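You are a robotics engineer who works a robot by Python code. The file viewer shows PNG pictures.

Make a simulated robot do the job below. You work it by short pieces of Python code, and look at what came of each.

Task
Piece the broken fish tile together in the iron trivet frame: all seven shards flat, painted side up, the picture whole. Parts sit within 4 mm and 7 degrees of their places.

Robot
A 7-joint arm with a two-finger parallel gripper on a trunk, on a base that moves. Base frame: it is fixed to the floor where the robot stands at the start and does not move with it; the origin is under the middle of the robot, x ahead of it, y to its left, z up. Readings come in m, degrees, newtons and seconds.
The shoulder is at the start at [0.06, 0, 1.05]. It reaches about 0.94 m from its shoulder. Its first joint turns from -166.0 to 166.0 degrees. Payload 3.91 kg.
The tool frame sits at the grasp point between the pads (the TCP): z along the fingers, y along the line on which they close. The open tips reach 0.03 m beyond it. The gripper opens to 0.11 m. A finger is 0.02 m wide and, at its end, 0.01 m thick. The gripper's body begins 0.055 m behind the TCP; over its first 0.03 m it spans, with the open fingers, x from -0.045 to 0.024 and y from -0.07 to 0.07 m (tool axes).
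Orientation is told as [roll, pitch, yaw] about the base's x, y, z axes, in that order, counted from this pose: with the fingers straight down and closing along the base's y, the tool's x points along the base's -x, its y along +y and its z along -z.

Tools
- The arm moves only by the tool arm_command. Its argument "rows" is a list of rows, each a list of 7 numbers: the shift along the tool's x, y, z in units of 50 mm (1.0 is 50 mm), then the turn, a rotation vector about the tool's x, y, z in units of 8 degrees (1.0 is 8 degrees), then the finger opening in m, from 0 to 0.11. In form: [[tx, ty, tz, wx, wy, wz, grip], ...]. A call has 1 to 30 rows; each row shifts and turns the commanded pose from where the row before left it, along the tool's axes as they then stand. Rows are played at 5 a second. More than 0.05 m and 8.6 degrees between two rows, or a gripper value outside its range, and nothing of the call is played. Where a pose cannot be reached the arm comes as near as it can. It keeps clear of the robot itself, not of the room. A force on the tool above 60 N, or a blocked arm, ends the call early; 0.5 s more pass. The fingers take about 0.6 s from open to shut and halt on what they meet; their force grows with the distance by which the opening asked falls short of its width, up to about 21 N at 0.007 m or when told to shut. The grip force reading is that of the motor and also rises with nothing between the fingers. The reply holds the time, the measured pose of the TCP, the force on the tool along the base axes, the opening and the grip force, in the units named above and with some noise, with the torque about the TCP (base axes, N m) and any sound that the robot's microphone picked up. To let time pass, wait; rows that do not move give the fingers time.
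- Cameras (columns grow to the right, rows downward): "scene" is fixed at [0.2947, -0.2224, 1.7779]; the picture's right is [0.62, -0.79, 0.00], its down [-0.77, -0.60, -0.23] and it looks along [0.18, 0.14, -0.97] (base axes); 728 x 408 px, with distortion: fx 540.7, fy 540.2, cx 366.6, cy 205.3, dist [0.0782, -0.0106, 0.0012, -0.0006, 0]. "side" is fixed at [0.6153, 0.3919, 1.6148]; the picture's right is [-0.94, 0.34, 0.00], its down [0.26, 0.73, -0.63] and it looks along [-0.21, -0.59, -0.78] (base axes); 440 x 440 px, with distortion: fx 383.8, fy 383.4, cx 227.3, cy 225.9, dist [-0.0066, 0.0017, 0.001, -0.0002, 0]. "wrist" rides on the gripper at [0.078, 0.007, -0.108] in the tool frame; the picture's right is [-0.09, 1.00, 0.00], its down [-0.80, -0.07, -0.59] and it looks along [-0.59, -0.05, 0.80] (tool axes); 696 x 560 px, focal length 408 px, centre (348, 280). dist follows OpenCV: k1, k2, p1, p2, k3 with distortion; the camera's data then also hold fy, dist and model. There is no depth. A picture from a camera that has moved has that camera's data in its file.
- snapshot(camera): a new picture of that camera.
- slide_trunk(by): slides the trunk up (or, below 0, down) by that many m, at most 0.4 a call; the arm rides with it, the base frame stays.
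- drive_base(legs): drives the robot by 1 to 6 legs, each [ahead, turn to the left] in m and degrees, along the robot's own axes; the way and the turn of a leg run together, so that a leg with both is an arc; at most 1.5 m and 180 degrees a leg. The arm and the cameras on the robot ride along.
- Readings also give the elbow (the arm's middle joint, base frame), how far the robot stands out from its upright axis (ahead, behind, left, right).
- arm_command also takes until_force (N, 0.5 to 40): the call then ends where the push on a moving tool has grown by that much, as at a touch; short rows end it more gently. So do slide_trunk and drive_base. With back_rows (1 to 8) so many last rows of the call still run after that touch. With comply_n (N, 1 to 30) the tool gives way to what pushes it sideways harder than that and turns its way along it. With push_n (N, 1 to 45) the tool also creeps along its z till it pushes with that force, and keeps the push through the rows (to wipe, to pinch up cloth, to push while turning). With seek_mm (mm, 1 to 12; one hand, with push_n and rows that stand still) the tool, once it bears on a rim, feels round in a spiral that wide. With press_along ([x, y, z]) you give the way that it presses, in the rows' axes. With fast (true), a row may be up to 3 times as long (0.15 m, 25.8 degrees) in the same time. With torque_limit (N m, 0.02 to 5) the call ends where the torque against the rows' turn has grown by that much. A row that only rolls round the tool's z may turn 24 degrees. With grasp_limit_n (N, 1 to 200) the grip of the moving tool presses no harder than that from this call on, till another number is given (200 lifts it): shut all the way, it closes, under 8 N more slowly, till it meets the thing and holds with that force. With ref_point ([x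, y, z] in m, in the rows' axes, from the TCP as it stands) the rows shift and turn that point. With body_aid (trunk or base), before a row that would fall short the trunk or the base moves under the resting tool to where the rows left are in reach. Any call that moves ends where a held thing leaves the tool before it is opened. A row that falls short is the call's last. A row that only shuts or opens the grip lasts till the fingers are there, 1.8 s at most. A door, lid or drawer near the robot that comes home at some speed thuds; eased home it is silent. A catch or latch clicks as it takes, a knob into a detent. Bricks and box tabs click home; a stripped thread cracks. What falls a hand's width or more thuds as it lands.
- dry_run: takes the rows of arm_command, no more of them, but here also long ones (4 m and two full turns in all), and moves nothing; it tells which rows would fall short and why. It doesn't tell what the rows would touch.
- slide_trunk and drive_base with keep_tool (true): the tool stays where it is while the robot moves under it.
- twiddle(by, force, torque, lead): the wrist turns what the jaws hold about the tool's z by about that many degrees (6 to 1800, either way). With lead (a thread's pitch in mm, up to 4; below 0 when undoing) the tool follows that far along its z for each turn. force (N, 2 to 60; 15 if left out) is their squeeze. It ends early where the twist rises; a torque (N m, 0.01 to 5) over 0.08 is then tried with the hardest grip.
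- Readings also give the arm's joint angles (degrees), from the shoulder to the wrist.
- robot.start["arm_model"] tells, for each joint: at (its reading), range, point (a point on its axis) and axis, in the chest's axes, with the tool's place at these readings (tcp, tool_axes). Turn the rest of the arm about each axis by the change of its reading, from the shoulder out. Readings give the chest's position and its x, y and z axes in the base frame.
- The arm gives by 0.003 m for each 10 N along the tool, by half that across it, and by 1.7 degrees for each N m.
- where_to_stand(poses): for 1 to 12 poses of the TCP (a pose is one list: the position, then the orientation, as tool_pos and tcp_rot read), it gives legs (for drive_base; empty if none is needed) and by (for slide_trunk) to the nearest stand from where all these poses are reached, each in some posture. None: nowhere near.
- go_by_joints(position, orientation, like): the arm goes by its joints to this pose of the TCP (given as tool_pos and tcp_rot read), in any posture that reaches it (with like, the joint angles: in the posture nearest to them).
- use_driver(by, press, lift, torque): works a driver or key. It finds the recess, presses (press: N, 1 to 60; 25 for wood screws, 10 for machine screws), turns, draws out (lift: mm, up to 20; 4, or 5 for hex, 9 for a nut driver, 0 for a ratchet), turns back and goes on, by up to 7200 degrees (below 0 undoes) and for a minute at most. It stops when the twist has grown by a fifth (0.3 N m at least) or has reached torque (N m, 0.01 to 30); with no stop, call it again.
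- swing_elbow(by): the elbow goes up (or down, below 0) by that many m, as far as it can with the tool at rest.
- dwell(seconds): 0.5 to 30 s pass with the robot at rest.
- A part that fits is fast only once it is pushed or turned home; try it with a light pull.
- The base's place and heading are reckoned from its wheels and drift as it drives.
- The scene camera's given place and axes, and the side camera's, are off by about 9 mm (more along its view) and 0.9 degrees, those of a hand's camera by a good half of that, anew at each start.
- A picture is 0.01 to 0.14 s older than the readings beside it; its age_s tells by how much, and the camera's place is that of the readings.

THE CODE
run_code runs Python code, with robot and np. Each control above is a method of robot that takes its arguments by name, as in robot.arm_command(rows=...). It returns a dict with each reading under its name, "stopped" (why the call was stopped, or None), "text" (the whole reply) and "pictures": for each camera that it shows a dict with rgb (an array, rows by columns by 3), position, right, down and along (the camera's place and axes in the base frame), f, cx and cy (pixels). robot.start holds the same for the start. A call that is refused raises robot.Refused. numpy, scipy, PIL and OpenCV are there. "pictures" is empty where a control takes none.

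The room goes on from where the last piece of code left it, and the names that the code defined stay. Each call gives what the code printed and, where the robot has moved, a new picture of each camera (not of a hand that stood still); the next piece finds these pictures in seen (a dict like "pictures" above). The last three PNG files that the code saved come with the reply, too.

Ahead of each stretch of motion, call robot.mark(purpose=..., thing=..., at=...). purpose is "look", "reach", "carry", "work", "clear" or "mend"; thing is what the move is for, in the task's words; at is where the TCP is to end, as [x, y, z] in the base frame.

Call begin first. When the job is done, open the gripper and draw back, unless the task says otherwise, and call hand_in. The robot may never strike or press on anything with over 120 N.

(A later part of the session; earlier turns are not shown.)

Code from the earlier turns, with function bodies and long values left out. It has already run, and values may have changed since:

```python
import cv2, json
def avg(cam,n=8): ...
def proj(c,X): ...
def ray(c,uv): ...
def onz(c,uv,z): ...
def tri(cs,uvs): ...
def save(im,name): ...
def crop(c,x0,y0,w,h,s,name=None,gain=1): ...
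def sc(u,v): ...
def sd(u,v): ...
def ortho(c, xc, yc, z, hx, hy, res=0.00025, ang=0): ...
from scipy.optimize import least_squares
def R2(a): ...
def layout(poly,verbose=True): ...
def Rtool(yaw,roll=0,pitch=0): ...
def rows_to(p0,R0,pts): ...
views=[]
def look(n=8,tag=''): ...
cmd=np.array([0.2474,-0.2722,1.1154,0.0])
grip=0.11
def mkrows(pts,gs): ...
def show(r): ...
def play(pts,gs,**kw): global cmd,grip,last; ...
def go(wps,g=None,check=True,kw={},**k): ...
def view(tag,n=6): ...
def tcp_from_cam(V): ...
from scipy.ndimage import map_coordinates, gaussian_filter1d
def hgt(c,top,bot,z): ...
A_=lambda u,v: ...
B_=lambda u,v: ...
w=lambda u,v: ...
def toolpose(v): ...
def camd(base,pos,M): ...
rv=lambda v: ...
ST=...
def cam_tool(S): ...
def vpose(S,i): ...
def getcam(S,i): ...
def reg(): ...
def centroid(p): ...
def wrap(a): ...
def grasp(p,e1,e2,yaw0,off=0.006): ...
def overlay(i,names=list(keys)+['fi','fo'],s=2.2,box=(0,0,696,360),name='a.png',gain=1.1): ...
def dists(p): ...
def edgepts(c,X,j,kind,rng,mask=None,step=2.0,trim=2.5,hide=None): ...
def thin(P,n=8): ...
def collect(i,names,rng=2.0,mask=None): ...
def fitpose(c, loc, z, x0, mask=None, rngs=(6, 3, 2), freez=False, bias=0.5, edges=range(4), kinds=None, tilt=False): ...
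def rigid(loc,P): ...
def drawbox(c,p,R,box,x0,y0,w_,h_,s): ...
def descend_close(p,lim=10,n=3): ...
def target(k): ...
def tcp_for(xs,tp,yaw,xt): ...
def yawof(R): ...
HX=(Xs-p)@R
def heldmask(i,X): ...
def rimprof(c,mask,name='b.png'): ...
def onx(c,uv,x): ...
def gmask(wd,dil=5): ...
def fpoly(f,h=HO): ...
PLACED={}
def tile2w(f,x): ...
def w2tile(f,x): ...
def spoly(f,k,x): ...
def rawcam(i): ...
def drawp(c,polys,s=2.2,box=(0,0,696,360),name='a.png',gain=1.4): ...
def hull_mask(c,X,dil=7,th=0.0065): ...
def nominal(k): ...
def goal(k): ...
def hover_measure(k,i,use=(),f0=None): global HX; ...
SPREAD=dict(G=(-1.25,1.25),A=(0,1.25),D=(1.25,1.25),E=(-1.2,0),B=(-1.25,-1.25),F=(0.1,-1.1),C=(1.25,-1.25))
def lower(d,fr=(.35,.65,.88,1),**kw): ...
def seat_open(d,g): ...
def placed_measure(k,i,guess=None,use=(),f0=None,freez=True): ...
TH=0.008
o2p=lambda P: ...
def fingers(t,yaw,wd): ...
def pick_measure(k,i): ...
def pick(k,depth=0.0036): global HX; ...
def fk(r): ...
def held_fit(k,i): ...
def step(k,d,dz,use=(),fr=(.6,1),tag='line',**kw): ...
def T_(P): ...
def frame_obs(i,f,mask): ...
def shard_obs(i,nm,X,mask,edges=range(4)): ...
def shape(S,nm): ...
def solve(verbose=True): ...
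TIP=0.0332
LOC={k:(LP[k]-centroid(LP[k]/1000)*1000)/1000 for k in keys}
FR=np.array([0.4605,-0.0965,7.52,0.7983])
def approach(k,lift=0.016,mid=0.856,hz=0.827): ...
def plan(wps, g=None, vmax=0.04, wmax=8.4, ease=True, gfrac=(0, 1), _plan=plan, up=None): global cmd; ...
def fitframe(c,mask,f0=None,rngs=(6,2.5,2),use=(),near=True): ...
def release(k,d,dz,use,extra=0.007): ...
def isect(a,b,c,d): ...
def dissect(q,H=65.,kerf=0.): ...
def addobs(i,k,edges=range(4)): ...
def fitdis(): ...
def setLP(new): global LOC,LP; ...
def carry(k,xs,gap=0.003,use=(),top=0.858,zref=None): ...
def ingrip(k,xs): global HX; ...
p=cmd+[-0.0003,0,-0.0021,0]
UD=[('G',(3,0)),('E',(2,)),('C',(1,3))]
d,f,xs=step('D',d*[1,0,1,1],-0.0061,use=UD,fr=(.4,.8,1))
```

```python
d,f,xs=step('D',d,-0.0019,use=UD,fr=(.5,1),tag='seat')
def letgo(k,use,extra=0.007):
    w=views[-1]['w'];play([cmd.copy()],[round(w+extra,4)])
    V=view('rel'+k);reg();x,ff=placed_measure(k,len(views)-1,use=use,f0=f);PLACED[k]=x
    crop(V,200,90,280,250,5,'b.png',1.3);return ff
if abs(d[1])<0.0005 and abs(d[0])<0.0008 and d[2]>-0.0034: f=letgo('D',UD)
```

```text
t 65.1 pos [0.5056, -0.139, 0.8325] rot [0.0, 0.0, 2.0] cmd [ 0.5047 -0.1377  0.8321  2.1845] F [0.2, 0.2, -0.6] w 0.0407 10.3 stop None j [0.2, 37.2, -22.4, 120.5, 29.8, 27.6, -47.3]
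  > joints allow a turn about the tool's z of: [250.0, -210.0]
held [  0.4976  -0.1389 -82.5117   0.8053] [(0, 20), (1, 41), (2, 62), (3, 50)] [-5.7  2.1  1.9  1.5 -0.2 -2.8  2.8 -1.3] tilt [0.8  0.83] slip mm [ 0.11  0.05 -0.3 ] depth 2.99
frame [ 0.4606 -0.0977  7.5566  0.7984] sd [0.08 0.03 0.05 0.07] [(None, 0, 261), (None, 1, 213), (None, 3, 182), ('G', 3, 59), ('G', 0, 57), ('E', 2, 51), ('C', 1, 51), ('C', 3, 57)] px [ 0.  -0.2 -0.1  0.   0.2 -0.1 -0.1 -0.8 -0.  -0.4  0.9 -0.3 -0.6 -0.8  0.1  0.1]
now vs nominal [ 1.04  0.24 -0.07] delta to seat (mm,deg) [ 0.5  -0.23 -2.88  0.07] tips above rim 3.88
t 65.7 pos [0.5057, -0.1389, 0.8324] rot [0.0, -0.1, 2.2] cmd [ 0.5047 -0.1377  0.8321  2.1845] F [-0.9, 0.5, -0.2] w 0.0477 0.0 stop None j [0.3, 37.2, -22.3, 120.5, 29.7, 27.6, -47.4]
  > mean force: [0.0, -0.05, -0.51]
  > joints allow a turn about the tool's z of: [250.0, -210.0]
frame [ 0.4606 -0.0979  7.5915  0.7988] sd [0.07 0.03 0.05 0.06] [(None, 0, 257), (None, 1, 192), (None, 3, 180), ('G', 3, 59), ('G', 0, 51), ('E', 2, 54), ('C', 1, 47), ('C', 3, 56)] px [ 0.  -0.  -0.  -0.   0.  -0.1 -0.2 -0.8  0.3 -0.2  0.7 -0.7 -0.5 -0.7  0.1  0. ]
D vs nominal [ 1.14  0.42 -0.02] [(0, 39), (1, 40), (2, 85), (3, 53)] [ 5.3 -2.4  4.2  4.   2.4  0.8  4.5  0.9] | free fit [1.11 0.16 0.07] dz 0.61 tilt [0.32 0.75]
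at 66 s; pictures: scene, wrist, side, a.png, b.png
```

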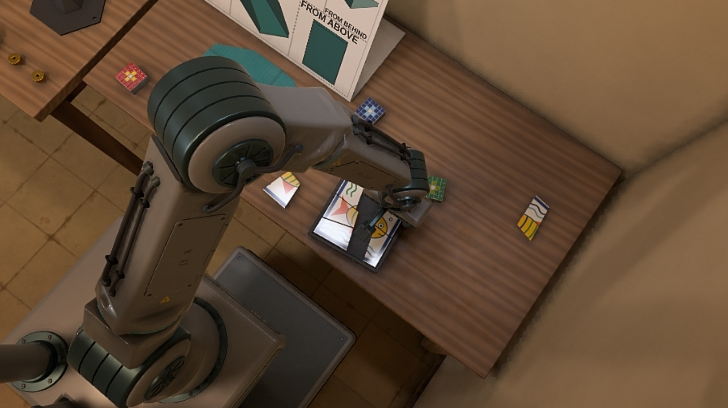

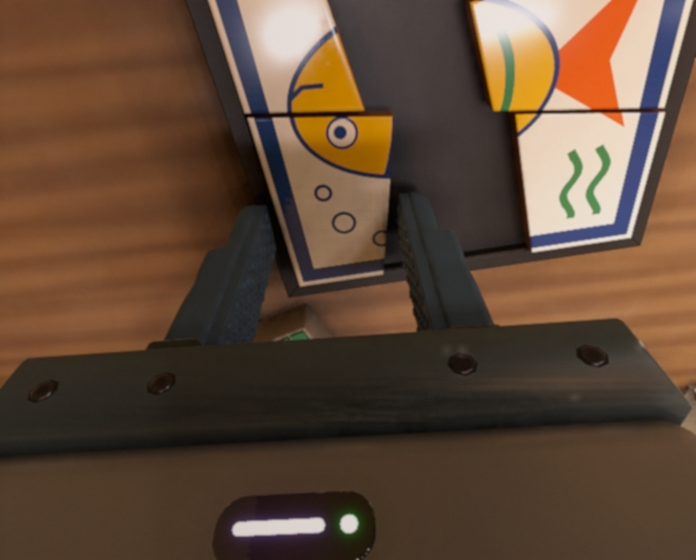

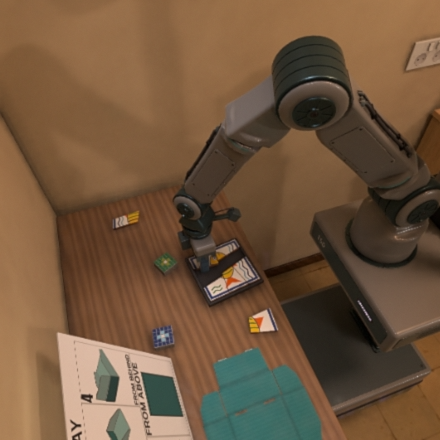

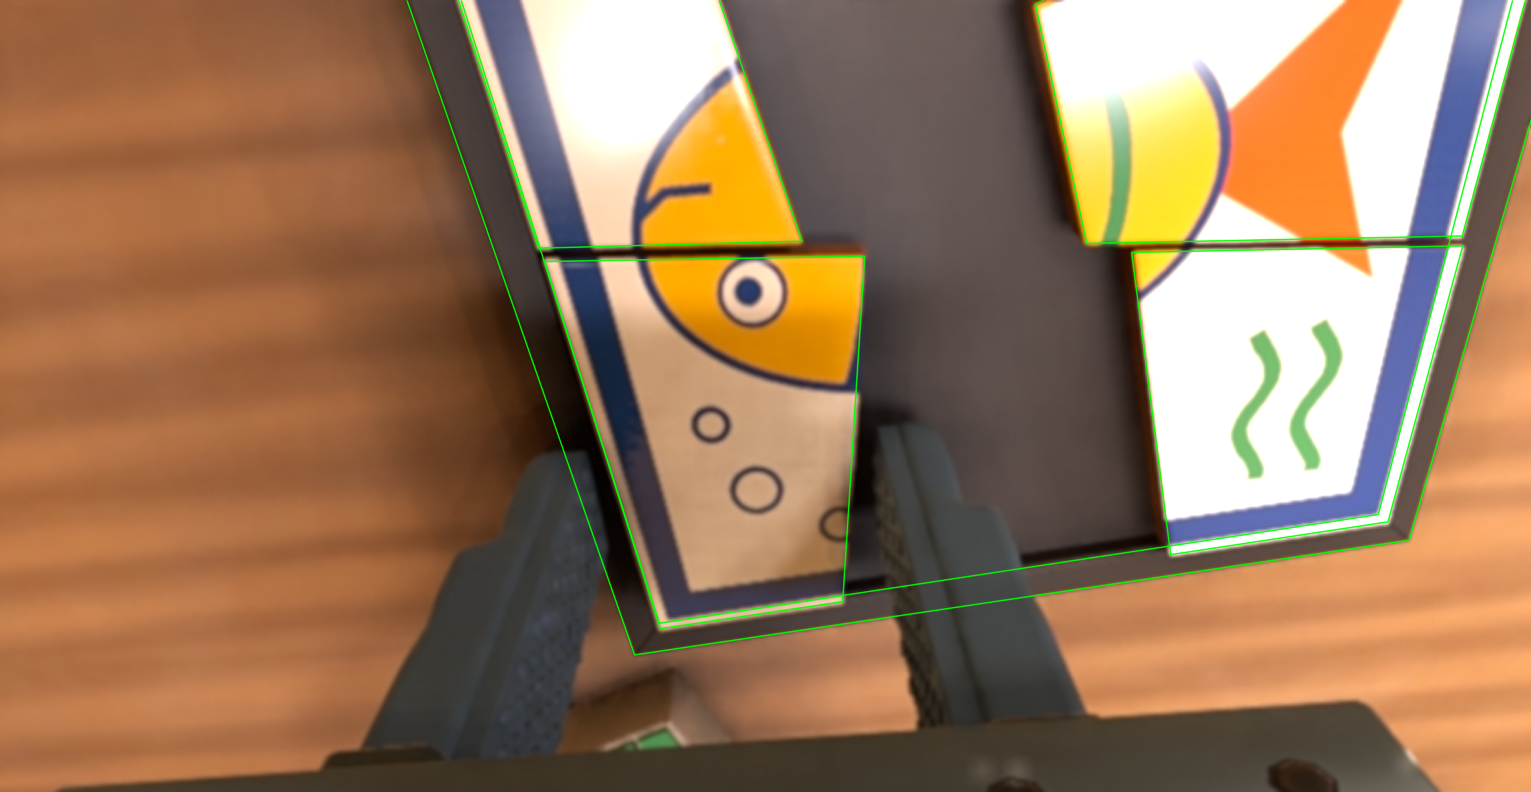

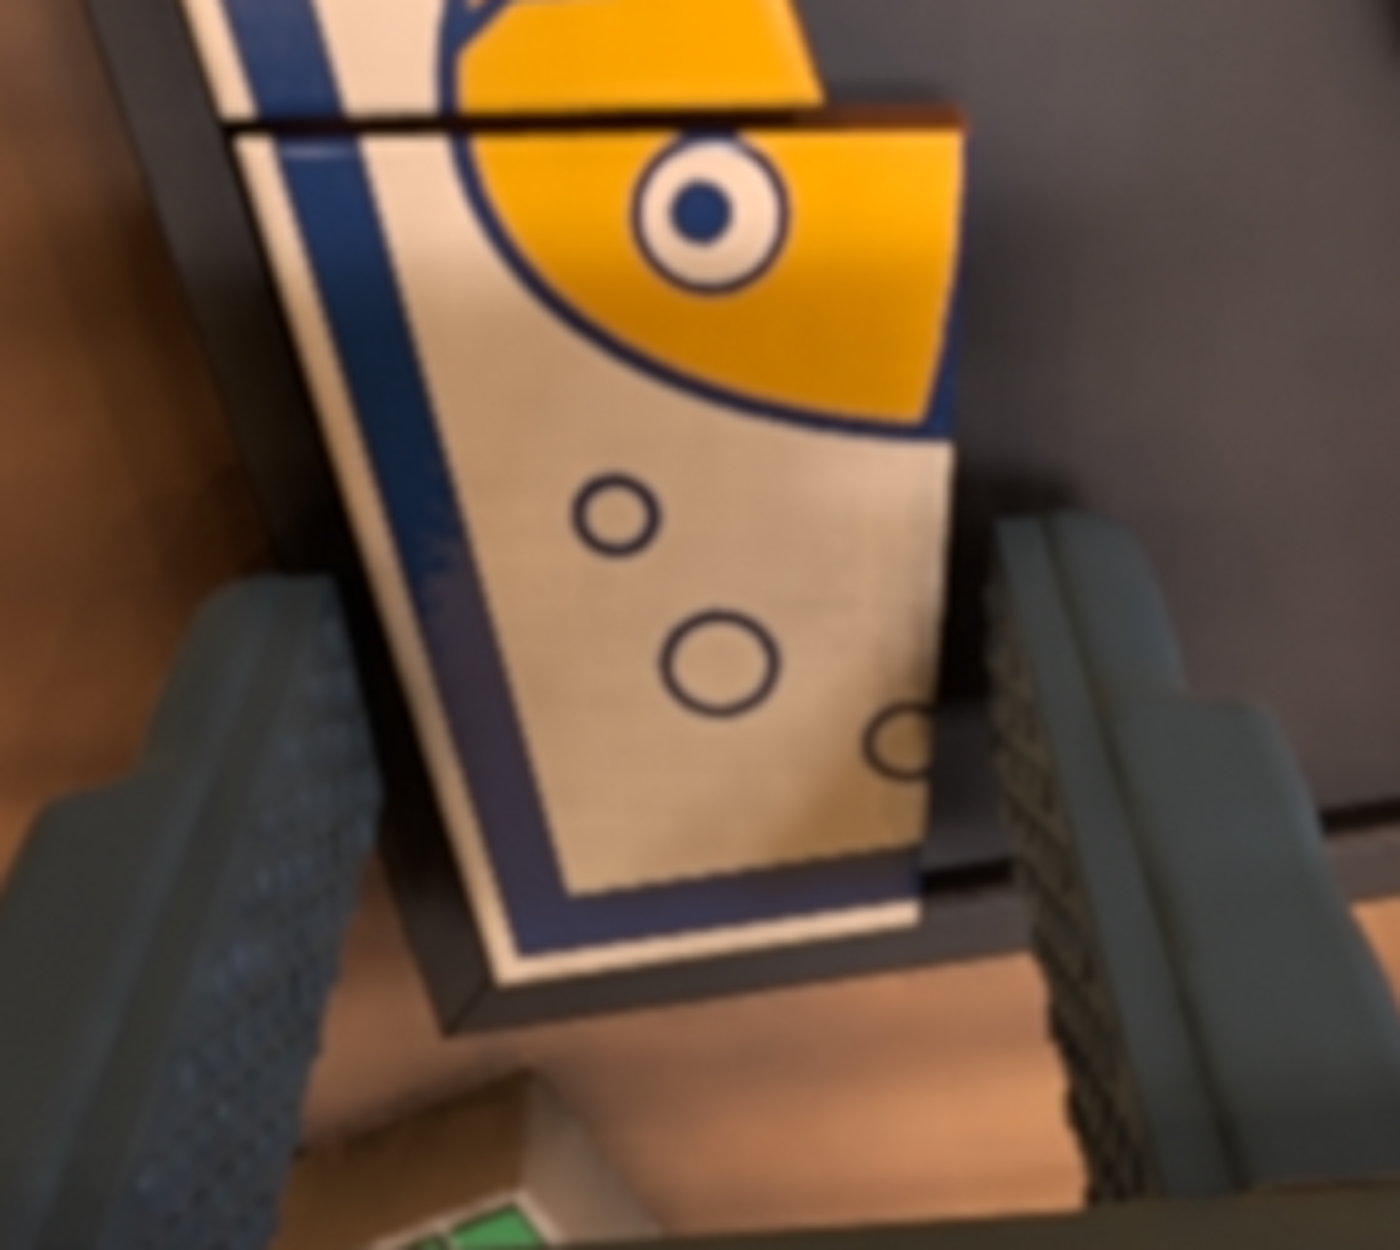

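```python
BIAS=np.array([-0.0005,0.0,0.0003,0])
d,xs,Xs=approach('A',hz=0.825)
```

```text
[[0.0, 0.0, 0.016, 0.0], [-0.0048, 0.0108, 0.0183, 4.5105], [-0.0136, 0.0305, 0.0218, 12.7113]]
t 68.8 pos [0.4191, 0.0525, 0.8249] rot [-0.1, 0.0, 81.8] cmd [ 0.4194  0.053   0.8253 81.7326] F [0.1, 0.7, 0.2] w 0.0724 0.1 stop None j [-11.7, 28.9, -2.6, 139.7, 5.8, 11.6, -78.0]
  > joints allow a turn about the tool's z of: [310.0, -170.0]
shift from model [0.13 1.23 0.2  0.48] [(0, 59), (1, 30), (2, 62), (3, 58)] [-0.2 -2.1  0.   1.4 -0.5 -0.9 -0.3  1.2] delta (tips to top) [ 0.62  0.89 -8.49 -0.18]
at 69 s; pictures: scene, wrist, side, a.png
```

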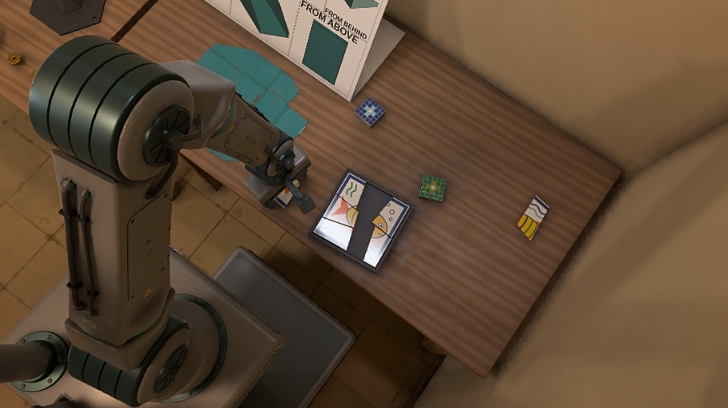

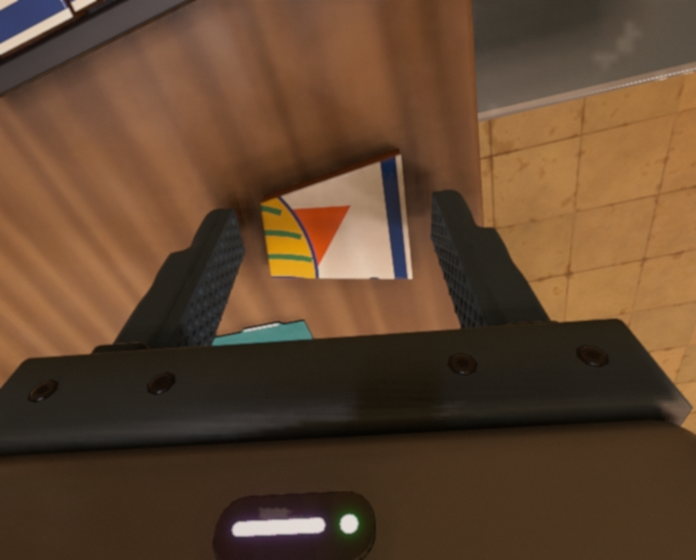

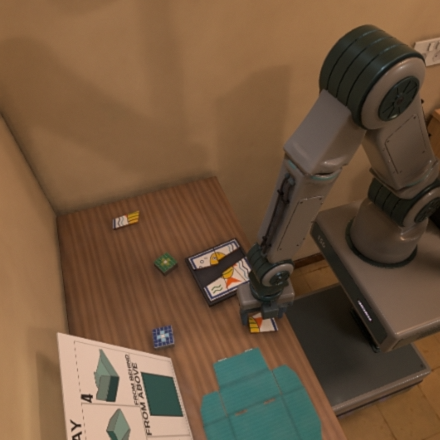

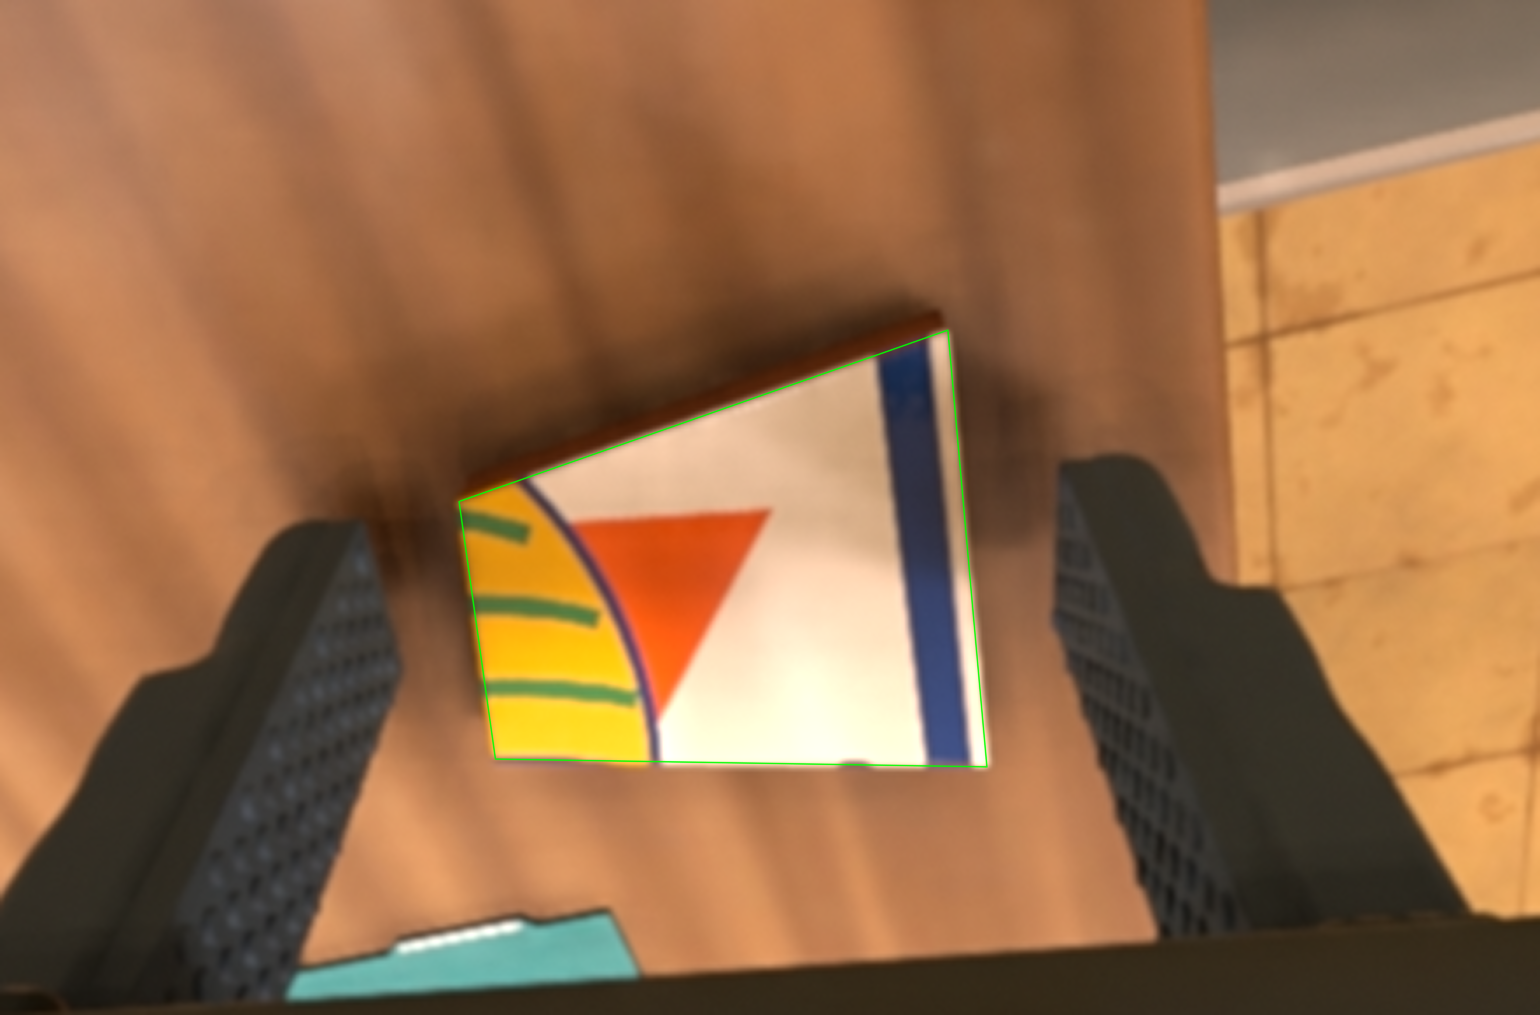

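```python
def pick2(k,depth=0.0018):
    d,xs,Xs=pick_measure(k,len(views)-1)
    p=cmd+d-[0,0,depth,0];pts=[cmd+(p-cmd)*np.array([min(1,f*1.6)]*2+[f,min(1,f*1.6)]) for f in(.5,.87,1)]
    play(pts,[grip]*3);view('down'+k);reg()
    d,xs,Xs=pick_measure(k,len(views)-1);dz=d[2]-depth;print('dz left',dz)
    if abs(dz)>0.0005:
        p=cmd+[0,0,dz,0];play([p,p],[grip,0.0],grasp_limit_n=10)
    else:play([cmd.copy()],[0.0],grasp_limit_n=10)
    return ingrip(k,xs)
xs=pick2('A')
```

```text
shift from model [0.13 1.23 0.2  0.48] [(0, 59), (1, 30), (2, 62), (3, 58)] [-0.2 -2.1  0.   1.4 -0.5 -0.9 -0.3  1.2] delta (tips to top) [ 0.62  0.89 -8.49 -0.18]
t 69.6 pos [0.4203, 0.0534, 0.8142] rot [-0.1, 0.0, 81.7] cmd [ 0.42    0.0539  0.815  81.5493] F [-0.2, -0.3, -0.2] w 0.0724 0.0 stop None j [-11.5, 30.8, -2.2, 139.3, 5.9, 10.0, -77.9]
  > joints allow a turn about the tool's z of: [320.0, -170.0]
shift from model [-0.78  0.99  0.3   0.79] [(0, 61), (1, 31), (2, 66), (3, 56)] [-0.7 -2.2 -0.3  2.1 -0.9 -0.9  0.2  0.9] delta (tips to top) [-0.49 -0.44  1.75 -0.1 ]
dz left -4.89125995059886e-05
t 71.0 pos [0.4204, 0.0537, 0.8141] rot [-0.1, 0.0, 81.7] cmd [ 0.42    0.0539  0.815  81.5493] F [0.5, 0.8, 0.5] w 0.0579 10.1 stop None j [-11.7, 30.8, -2.3, 139.3, 5.9, 10.0, -77.8]
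  > mean force: [0.3, 0.25, 0.12]
  > joints allow a turn about the tool's z of: [320.0, -170.0]
depth 1.72 tilt [-0.61 -0.73] [(0, 61), (1, 11), (2, 66), (3, 36)] [-0.4 -1.9  0.4  1.2 -0.8 -0.6 -0.4  1.3]
at 71 s; pictures: scene, wrist, side, a.png
```

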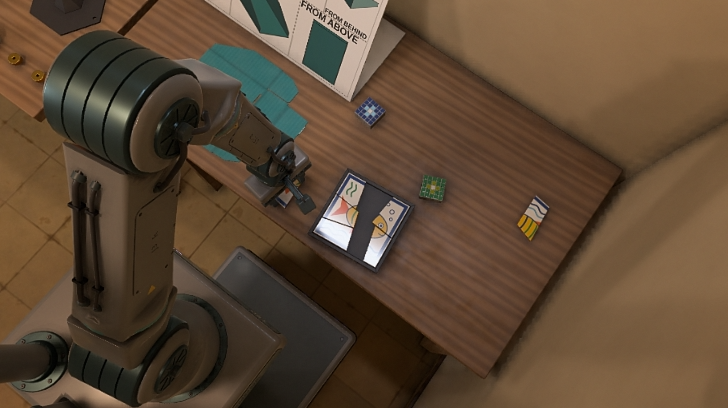

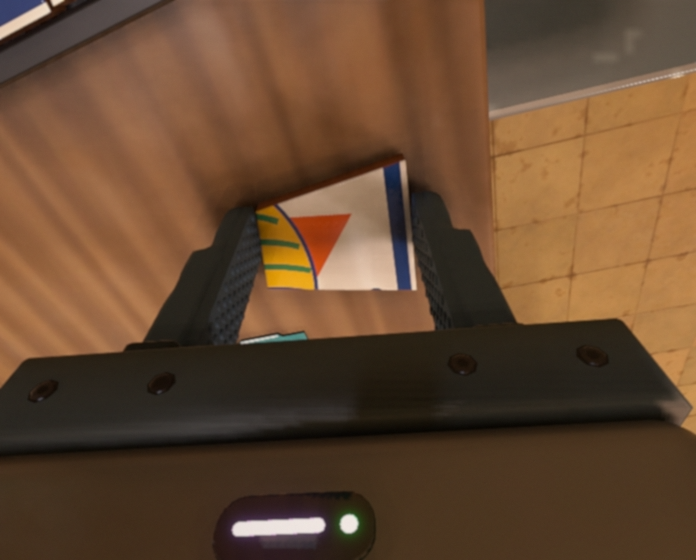

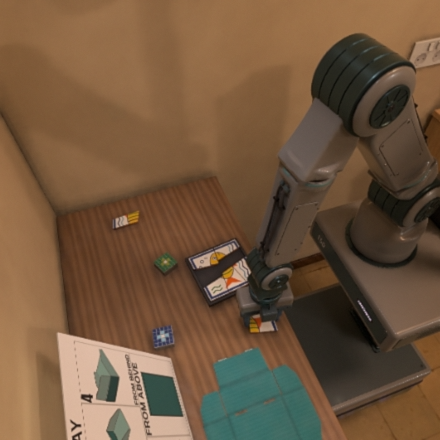

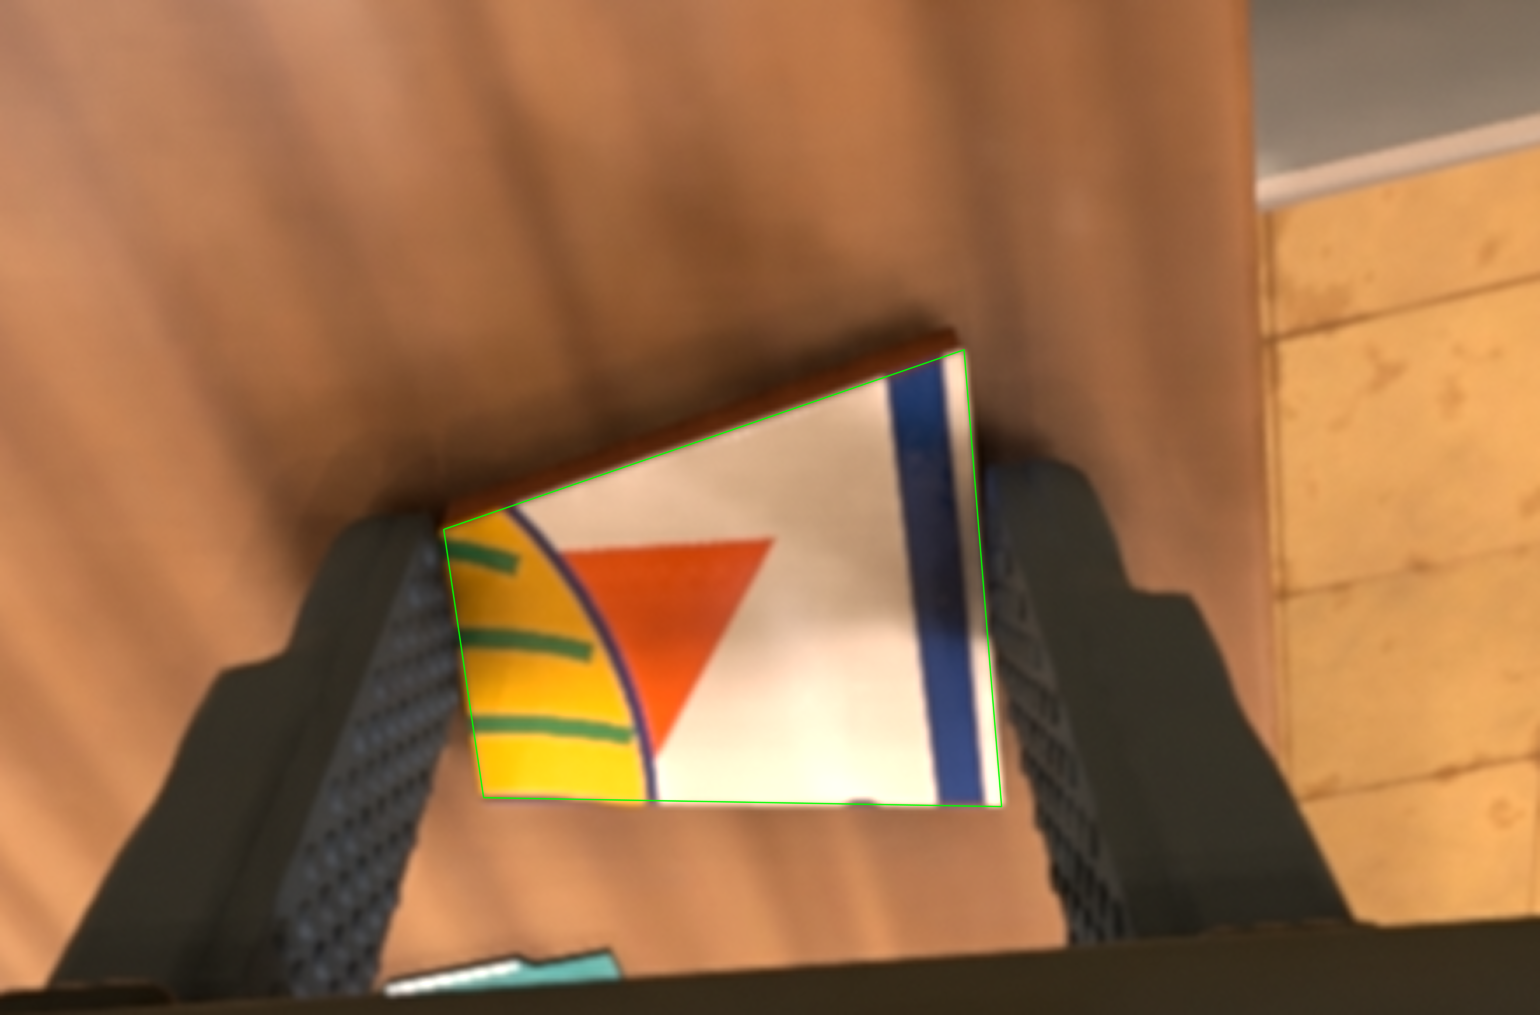

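```python
SPREAD['A']=(-0.25,1.1)
def gaps(k,x):
    P=(LOC[k]@R2(x[2]).T+x[:2])*1000;out={}
    def sep(P,Q):
        best=-1e9
        for A_,B_ in((P,Q),(Q,P)):
            for j in range(4):
                e=A_[(j+1)%4]-A_[j];e/=np.hypot(*e);n=np.array([-e[1],e[0]]);n*=np.sign(n@(A_[j]-A_.mean(0)));best=max(best,((B_-A_[j])@n).min())
        return best
    for kk,y in PLACED.items():
        if kk!=k:
            s=sep(P,(LOC[kk]@R2(y[2]).T+y[:2])*1000)
            if s<6:out[kk]=round(float(s),2)
    out['wall']=round(float(66.85-np.abs(P).max()),2);return out
print(gaps('A',goal('A')))
UA=[('G',(1,2)),('E',(2,)),('D',(1,2)),('C',(1,))]
d,f,xs=carry('A',xs,gap=0.002,use=UA);print(gaps('A',w2tile(f,xs)))
```

```text
{'E': 1.51, 'G': 1.4, 'D': 1.58, 'wall': 0.69}
t 76.0 pos [0.497, -0.0862, 0.8406] rot [-0.1, 0.2, -86.7] cmd [  0.4967  -0.0854   0.8409 -86.8646] F [0.3, -0.8, -0.2] w 0.0579 10.2 stop None j [-24.3, 41.0, -44.2, 124.8, 52.4, 35.3, 28.1]
  > joints allow a turn about the tool's z of: [160.0, -310.0]
held [  0.4989  -0.0929 -83.0015   0.812 ] [(0, 14), (1, 10), (2, 53), (3, 52)] [-7.5 -2.1  3.3  4.6 -4.6 -1.9 -0.3  4.3] tilt [0.03 3.66] slip mm [-0.04 -0.07  0.65] depth 1.07
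frame [ 0.4595 -0.0982  7.5482  0.7978] sd [0.05 0.07 0.05 0.07] [(None, 0, 180), (None, 2, 235), ('G', 1, 74), ('G', 2, 58), ('E', 2, 11), ('D', 1, 17), ('C', 1, 8)] px [ 0.  -0.1 -0.1  0.1  0.2 -0.3  0.1 -0.2 -0.1  0.1  0.1  0.1  0.3 -0.1]
now vs nominal [-1.54  1.53 -0.55] delta to seat (mm,deg) [ -0.33  -1.35 -10.18   0.55] tips above rim 13.12
{'E': 1.82, 'G': 0.23, 'D': 2.62, 'wall': 0.25}
at 76 s; pictures: scene, wrist, side, a.png
```

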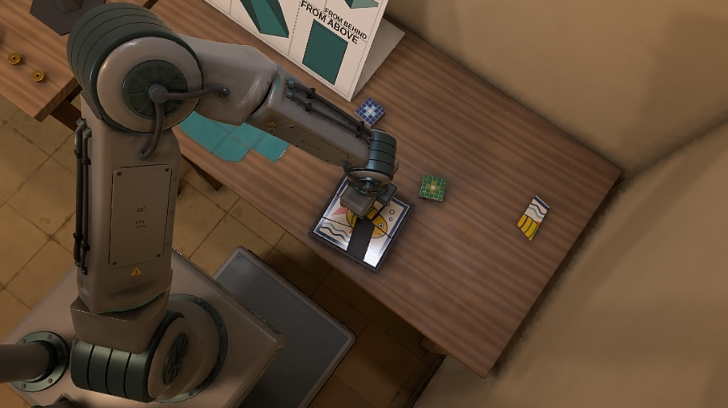

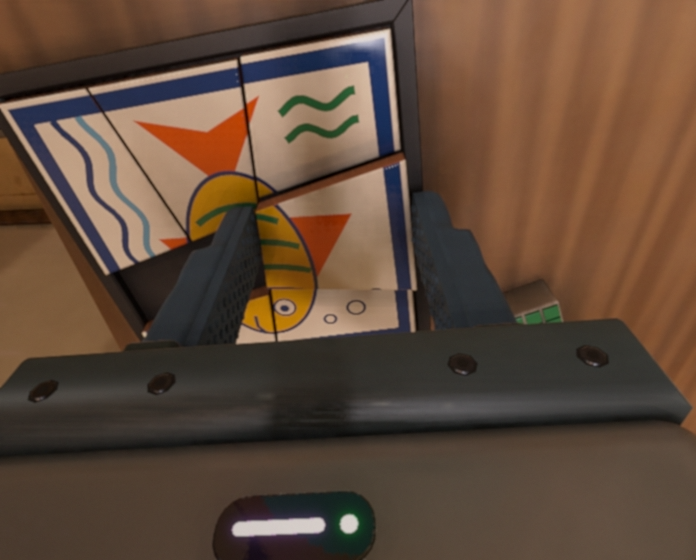

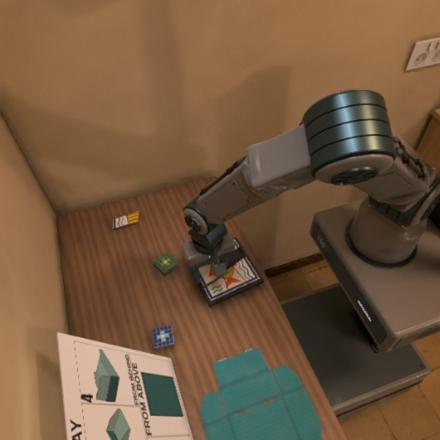

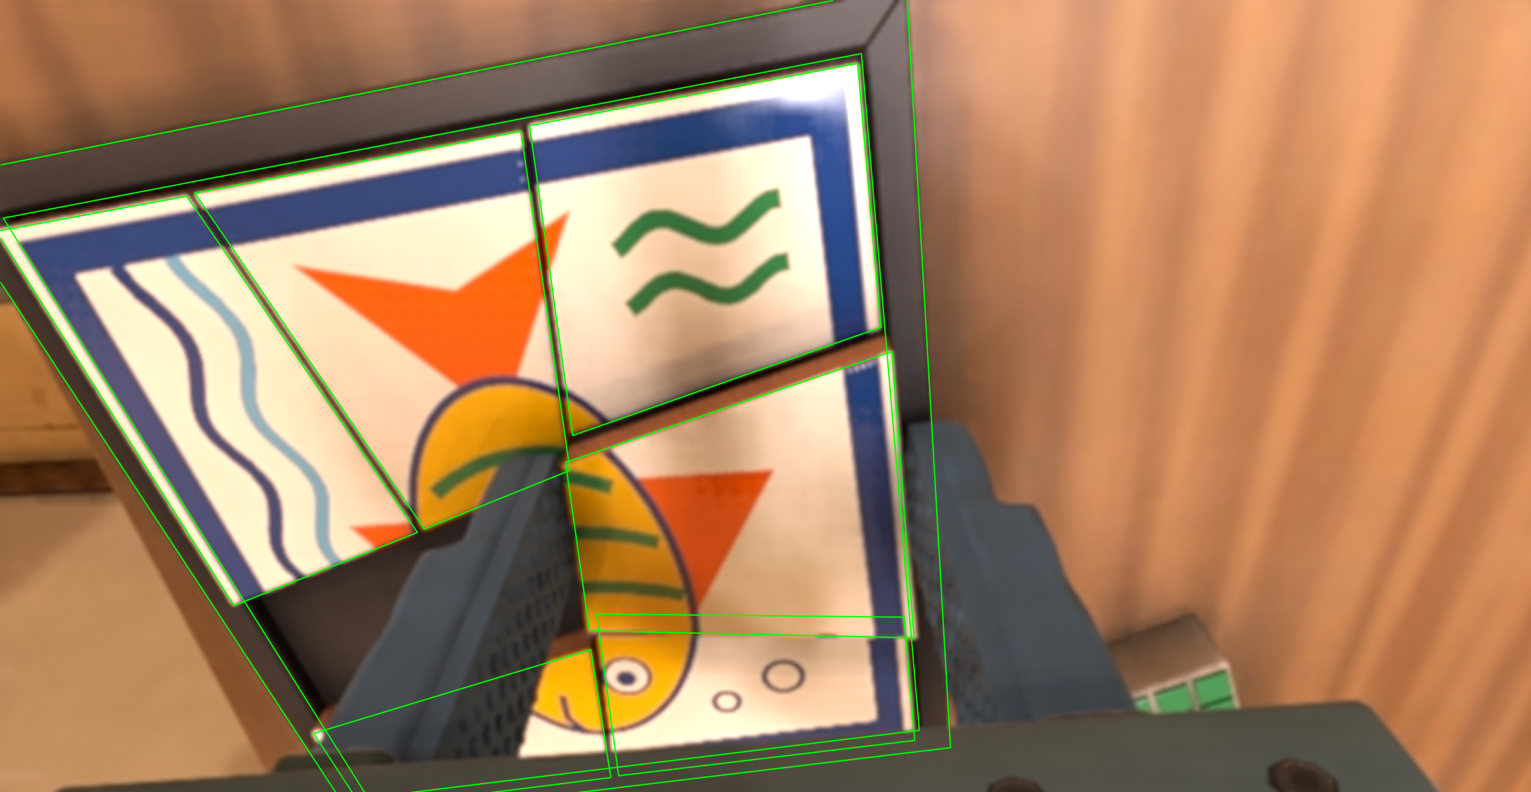

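```python
def slipcheck(ig,i):
    ct=cam_tool(ST);q=proj(ct,HX);m=np.zeros((560,696),np.uint8);cv2.fillConvexPoly(m,np.int32(q),1);m=cv2.erode(m,np.ones((9,9),np.uint8))
    def feat(v):
        l=np.log(v['rgb']+8);a=l[...,0]-l[...,2];b=l[...,0]-l[...,1]
        return [(cv2.GaussianBlur(x,(0,0),.8)-cv2.GaussianBlur(x,(0,0),4)).astype(np.float32) for x in(a,b,l[...,1])]
    A_,B_=feat(views[ig]),feat(views[i]);ys,xs_=np.nonzero(m);c0=np.array([xs_.mean(),ys.mean()]);P=np.c_[xs_,ys]-c0
    def f_(x):
        Q=P@R2(x[2]).T*(1+x[3]/100)+c0+x[:2];return np.concatenate([map_coordinates(b,[Q[:,1],Q[:,0]],order=1)-a[ys,xs_] for a,b in zip(A_,B_)])
    s=least_squares(f_,[.05,.05,.01,.01],loss='soft_l1',f_scale=0.03,diff_step=None,x_scale=1.);print('slip px,px,deg,%',np.round(s.x,2));return s.x
def hover_measure(k,i,use=(),f0=None):
    ig=max(j for j,v in enumerate(views) if v['tag']=='grip'+k);slipcheck(ig,i)
    c=rawcam(i);p,R=views[i]['pose'];Xs=HX@R.T+p;xs=np.array([*rigid(LOC[k],Xs),Xs[:,2].mean()])
    f=fitframe(c,gmask(views[i]['w'])|hull_mask(c,Xs,5,0.008),f0,use=use)
    t,yw=tcp_for(xs,p,yawof(R),tile2w(f,goal(k)))
    d=np.array([*(t-p[:2]),f[3]-0.004+TH-xs[3],wrap(yw-yawof(R))]);x=w2tile(f,xs)
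    print('now vs nominal',np.round((x-nominal(k))*[1e3,1e3,1],2),'delta to seat',np.round(d*[1e3,1e3,1e3,1],2),'real tips above shard tops',round((p[2]-TIP-f[3]-0.0042)*1000,2),gaps(k,x))
    drawp(c,[Xs,fpoly(f),fpoly(f,.067)]+[spoly(f,kk,y) for kk,y in PLACED.items()])
    return d,f,xs
UA=[('G',(0,1,2,3)),('E',(0,2)),('B',(2,)),('D',(1,2)),('C',(1,))]
d,f,xs=hover_measure('A',len(views)-1,UA,FR)
```

```text
slip px,px,deg,% [-0.03 -0.12 -0.04  0.  ]
frame [ 0.4595 -0.0982  7.5454  0.7978] sd [0.04 0.05 0.05 0.07] [(None, 0, 180), (None, 2, 236), ('G', 0, 46), ('G', 1, 74), ('G', 2, 58), ('G', 3, 61), ('E', 0, 73), ('E', 2, 10), ('B', 2, 26), ('D', 1, 17), ('C', 1, 8)] px [ 0.1  0.  -0.1  0.1  0.7  0.5  0.2 -0.2  0.2 -0.1  0.  -0.7 -0.6 -0.5  0.   0.1 -0.3 -0.5  0.1  0.1  0.3 -0.1]
now vs nominal [-1.59  1.63 -0.25] delta to seat [ -0.38  -1.41 -10.85   0.25] real tips above shard tops 5.74 {'E': 1.87, 'G': 0.31, 'D': 2.86, 'wall': 0.29}
at 76 s; pictures: a.png
```

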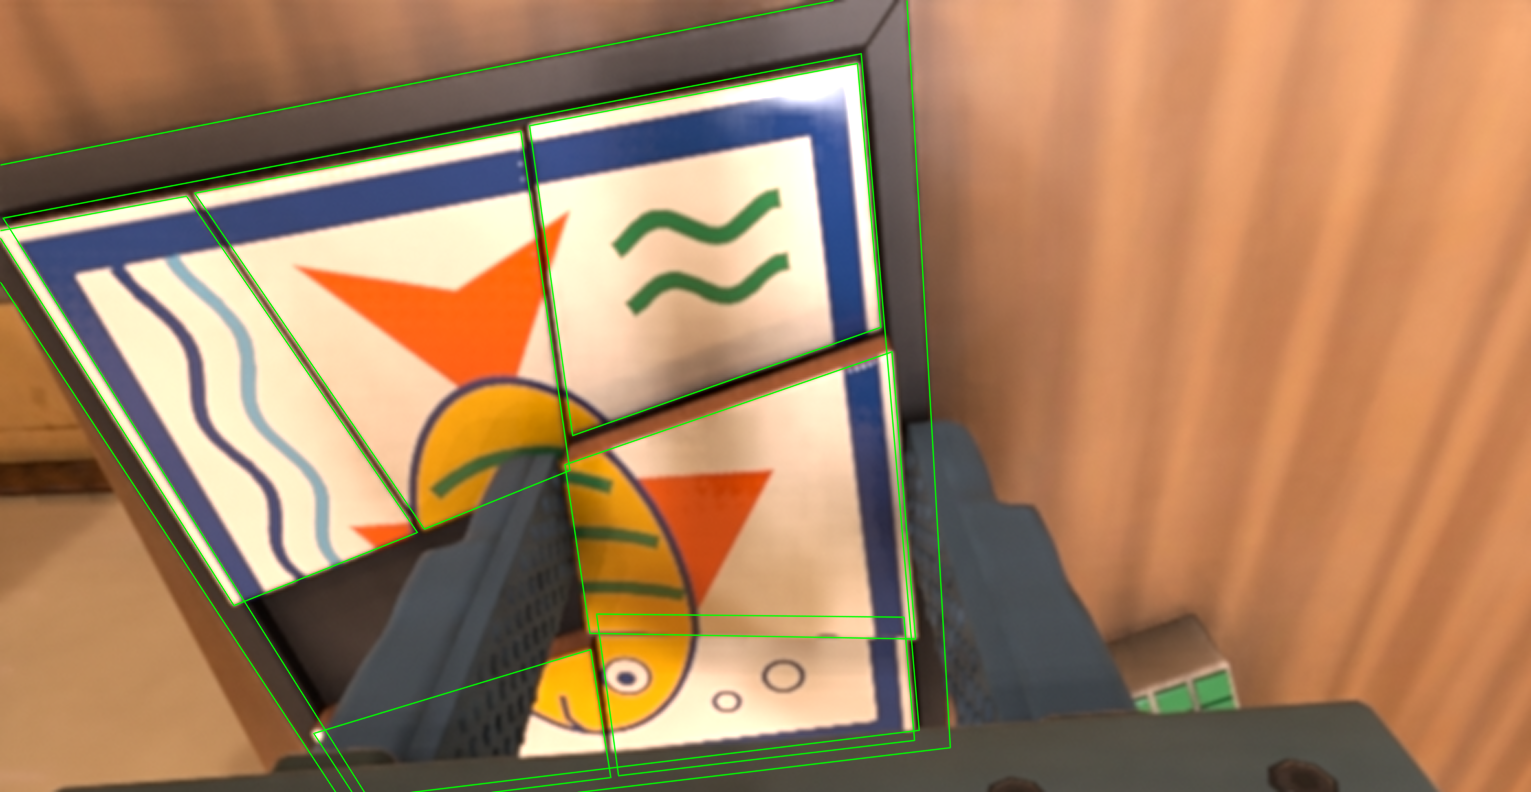

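```python
d,f,xs=step('A',d,-0.0019,use=UA,fr=(.5,1))
```

```text
t 76.8 pos [0.4972, -0.0865, 0.8384] rot [-0.1, 0.3, -86.7] cmd [  0.4963  -0.0868   0.839  -86.6101] F [0.3, -0.1, -1.3] w 0.0579 10.6 stop None j [-23.8, 41.3, -43.8, 124.7, 52.7, 35.1, 27.6]
  > joints allow a turn about the tool's z of: [160.0, -310.0]
slip px,px,deg,% [-0.03 -0.12 -0.05  0.  ]
frame [ 0.4602 -0.0969  7.6487  0.7985] sd [0.04 0.05 0.05 0.07] [(None, 0, 179), (None, 2, 228), ('G', 0, 47), ('G', 1, 76), ('G', 2, 60), ('G', 3, 62), ('E', 0, 75), ('E', 2, 13), ('B', 2, 26), ('D', 1, 18), ('C', 1, 7)] px [-0.1  0.2 -0.1  0.1  0.7  0.5  0.2 -0.2  0.2 -0.1 -0.1 -0.8 -0.6 -0.5 -0.1  0.2 -0.3 -0.4  0.2  0.2  0.3 -0.1]
now vs nominal [-0.07  1.3  -0.22] delta to seat [-0.25  0.14 -8.35  0.22] real tips above shard tops 3.24 {'E': 1.78, 'G': 1.73, 'D': 1.32, 'wall': 0.61}
at 77 s; pictures: scene, wrist, side, a.png
```

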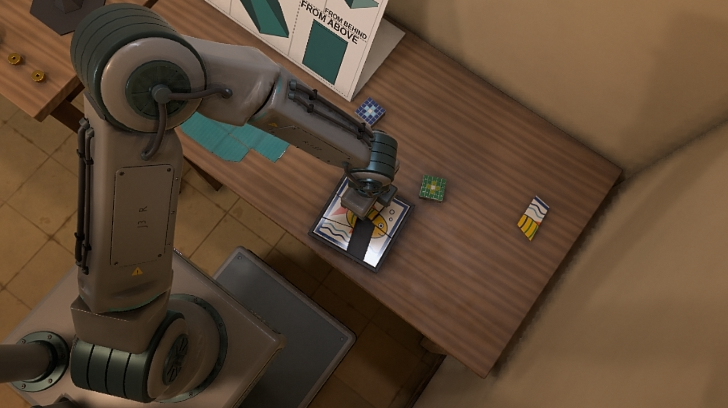

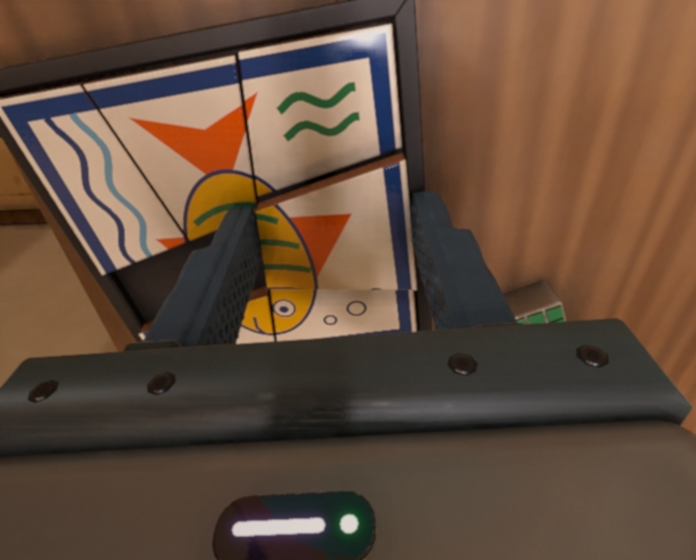

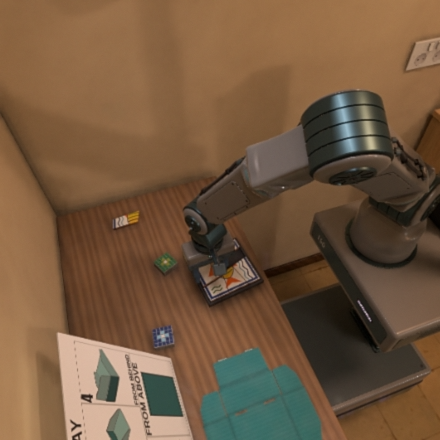

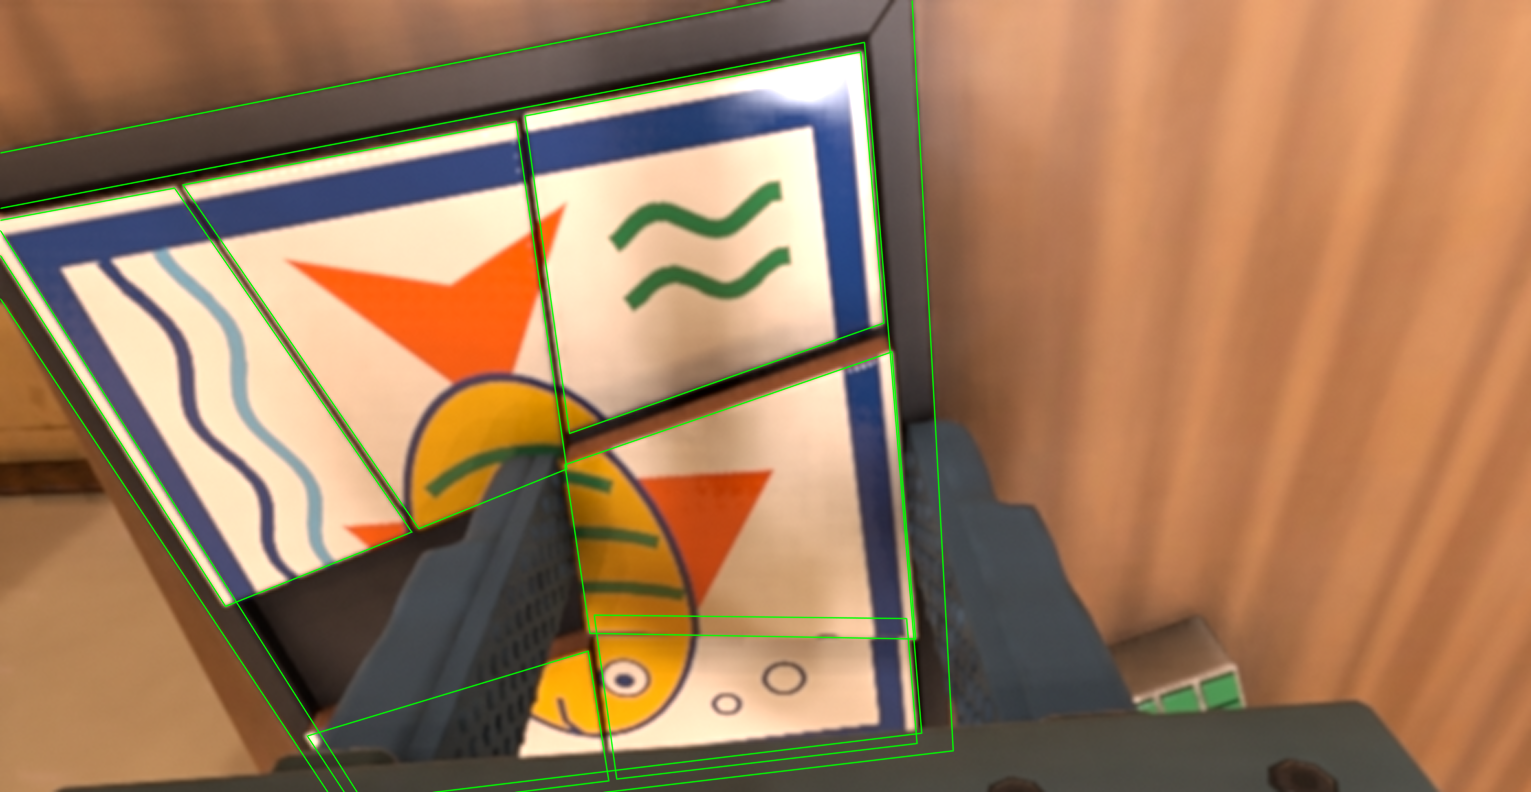

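```python
d,f,xs=step('A',np.array([-0.00035,0.00025,0,0.15]),-0.0025,use=UA,fr=(.5,1),tag='seat',until_force=3)
```

```text
t 77.4 pos [0.4973, -0.0869, 0.8376] rot [-0.1, 0.3, -86.7] cmd [  0.496   -0.0865   0.8365 -86.4601] F [0.3, -0.2, -1.1] w 0.0579 10.4 stop None j [-23.6, 41.4, -43.6, 124.7, 52.9, 34.9, 27.4]
  > joints allow a turn about the tool's z of: [160.0, -310.0]
slip px,px,deg,% [-0.03 -0.13 -0.05  0.01]
frame [ 0.4597 -0.098   7.6287  0.7982] sd [0.04 0.05 0.05 0.07] [(None, 0, 183), (None, 2, 217), ('G', 0, 48), ('G', 1, 76), ('G', 2, 60), ('G', 3, 63), ('E', 0, 76), ('E', 2, 12), ('B', 2, 26), ('D', 1, 17), ('C', 1, 7)] px [-0.1  0.1  0.  -0.   0.8  0.5  0.3 -0.1  0.2 -0.1 -0.1 -0.8 -0.5 -0.5  0.   0.2 -0.3 -0.4  0.2  0.2  0.1 -0.2]
now vs nominal [-0.1   1.51 -0.23] delta to seat [-0.45  0.09 -7.01  0.23] real tips above shard tops 1.9 {'E': 1.99, 'G': 1.75, 'D': 1.38, 'wall': 0.4}
at 77 s; pictures: scene, wrist, side, a.png
```

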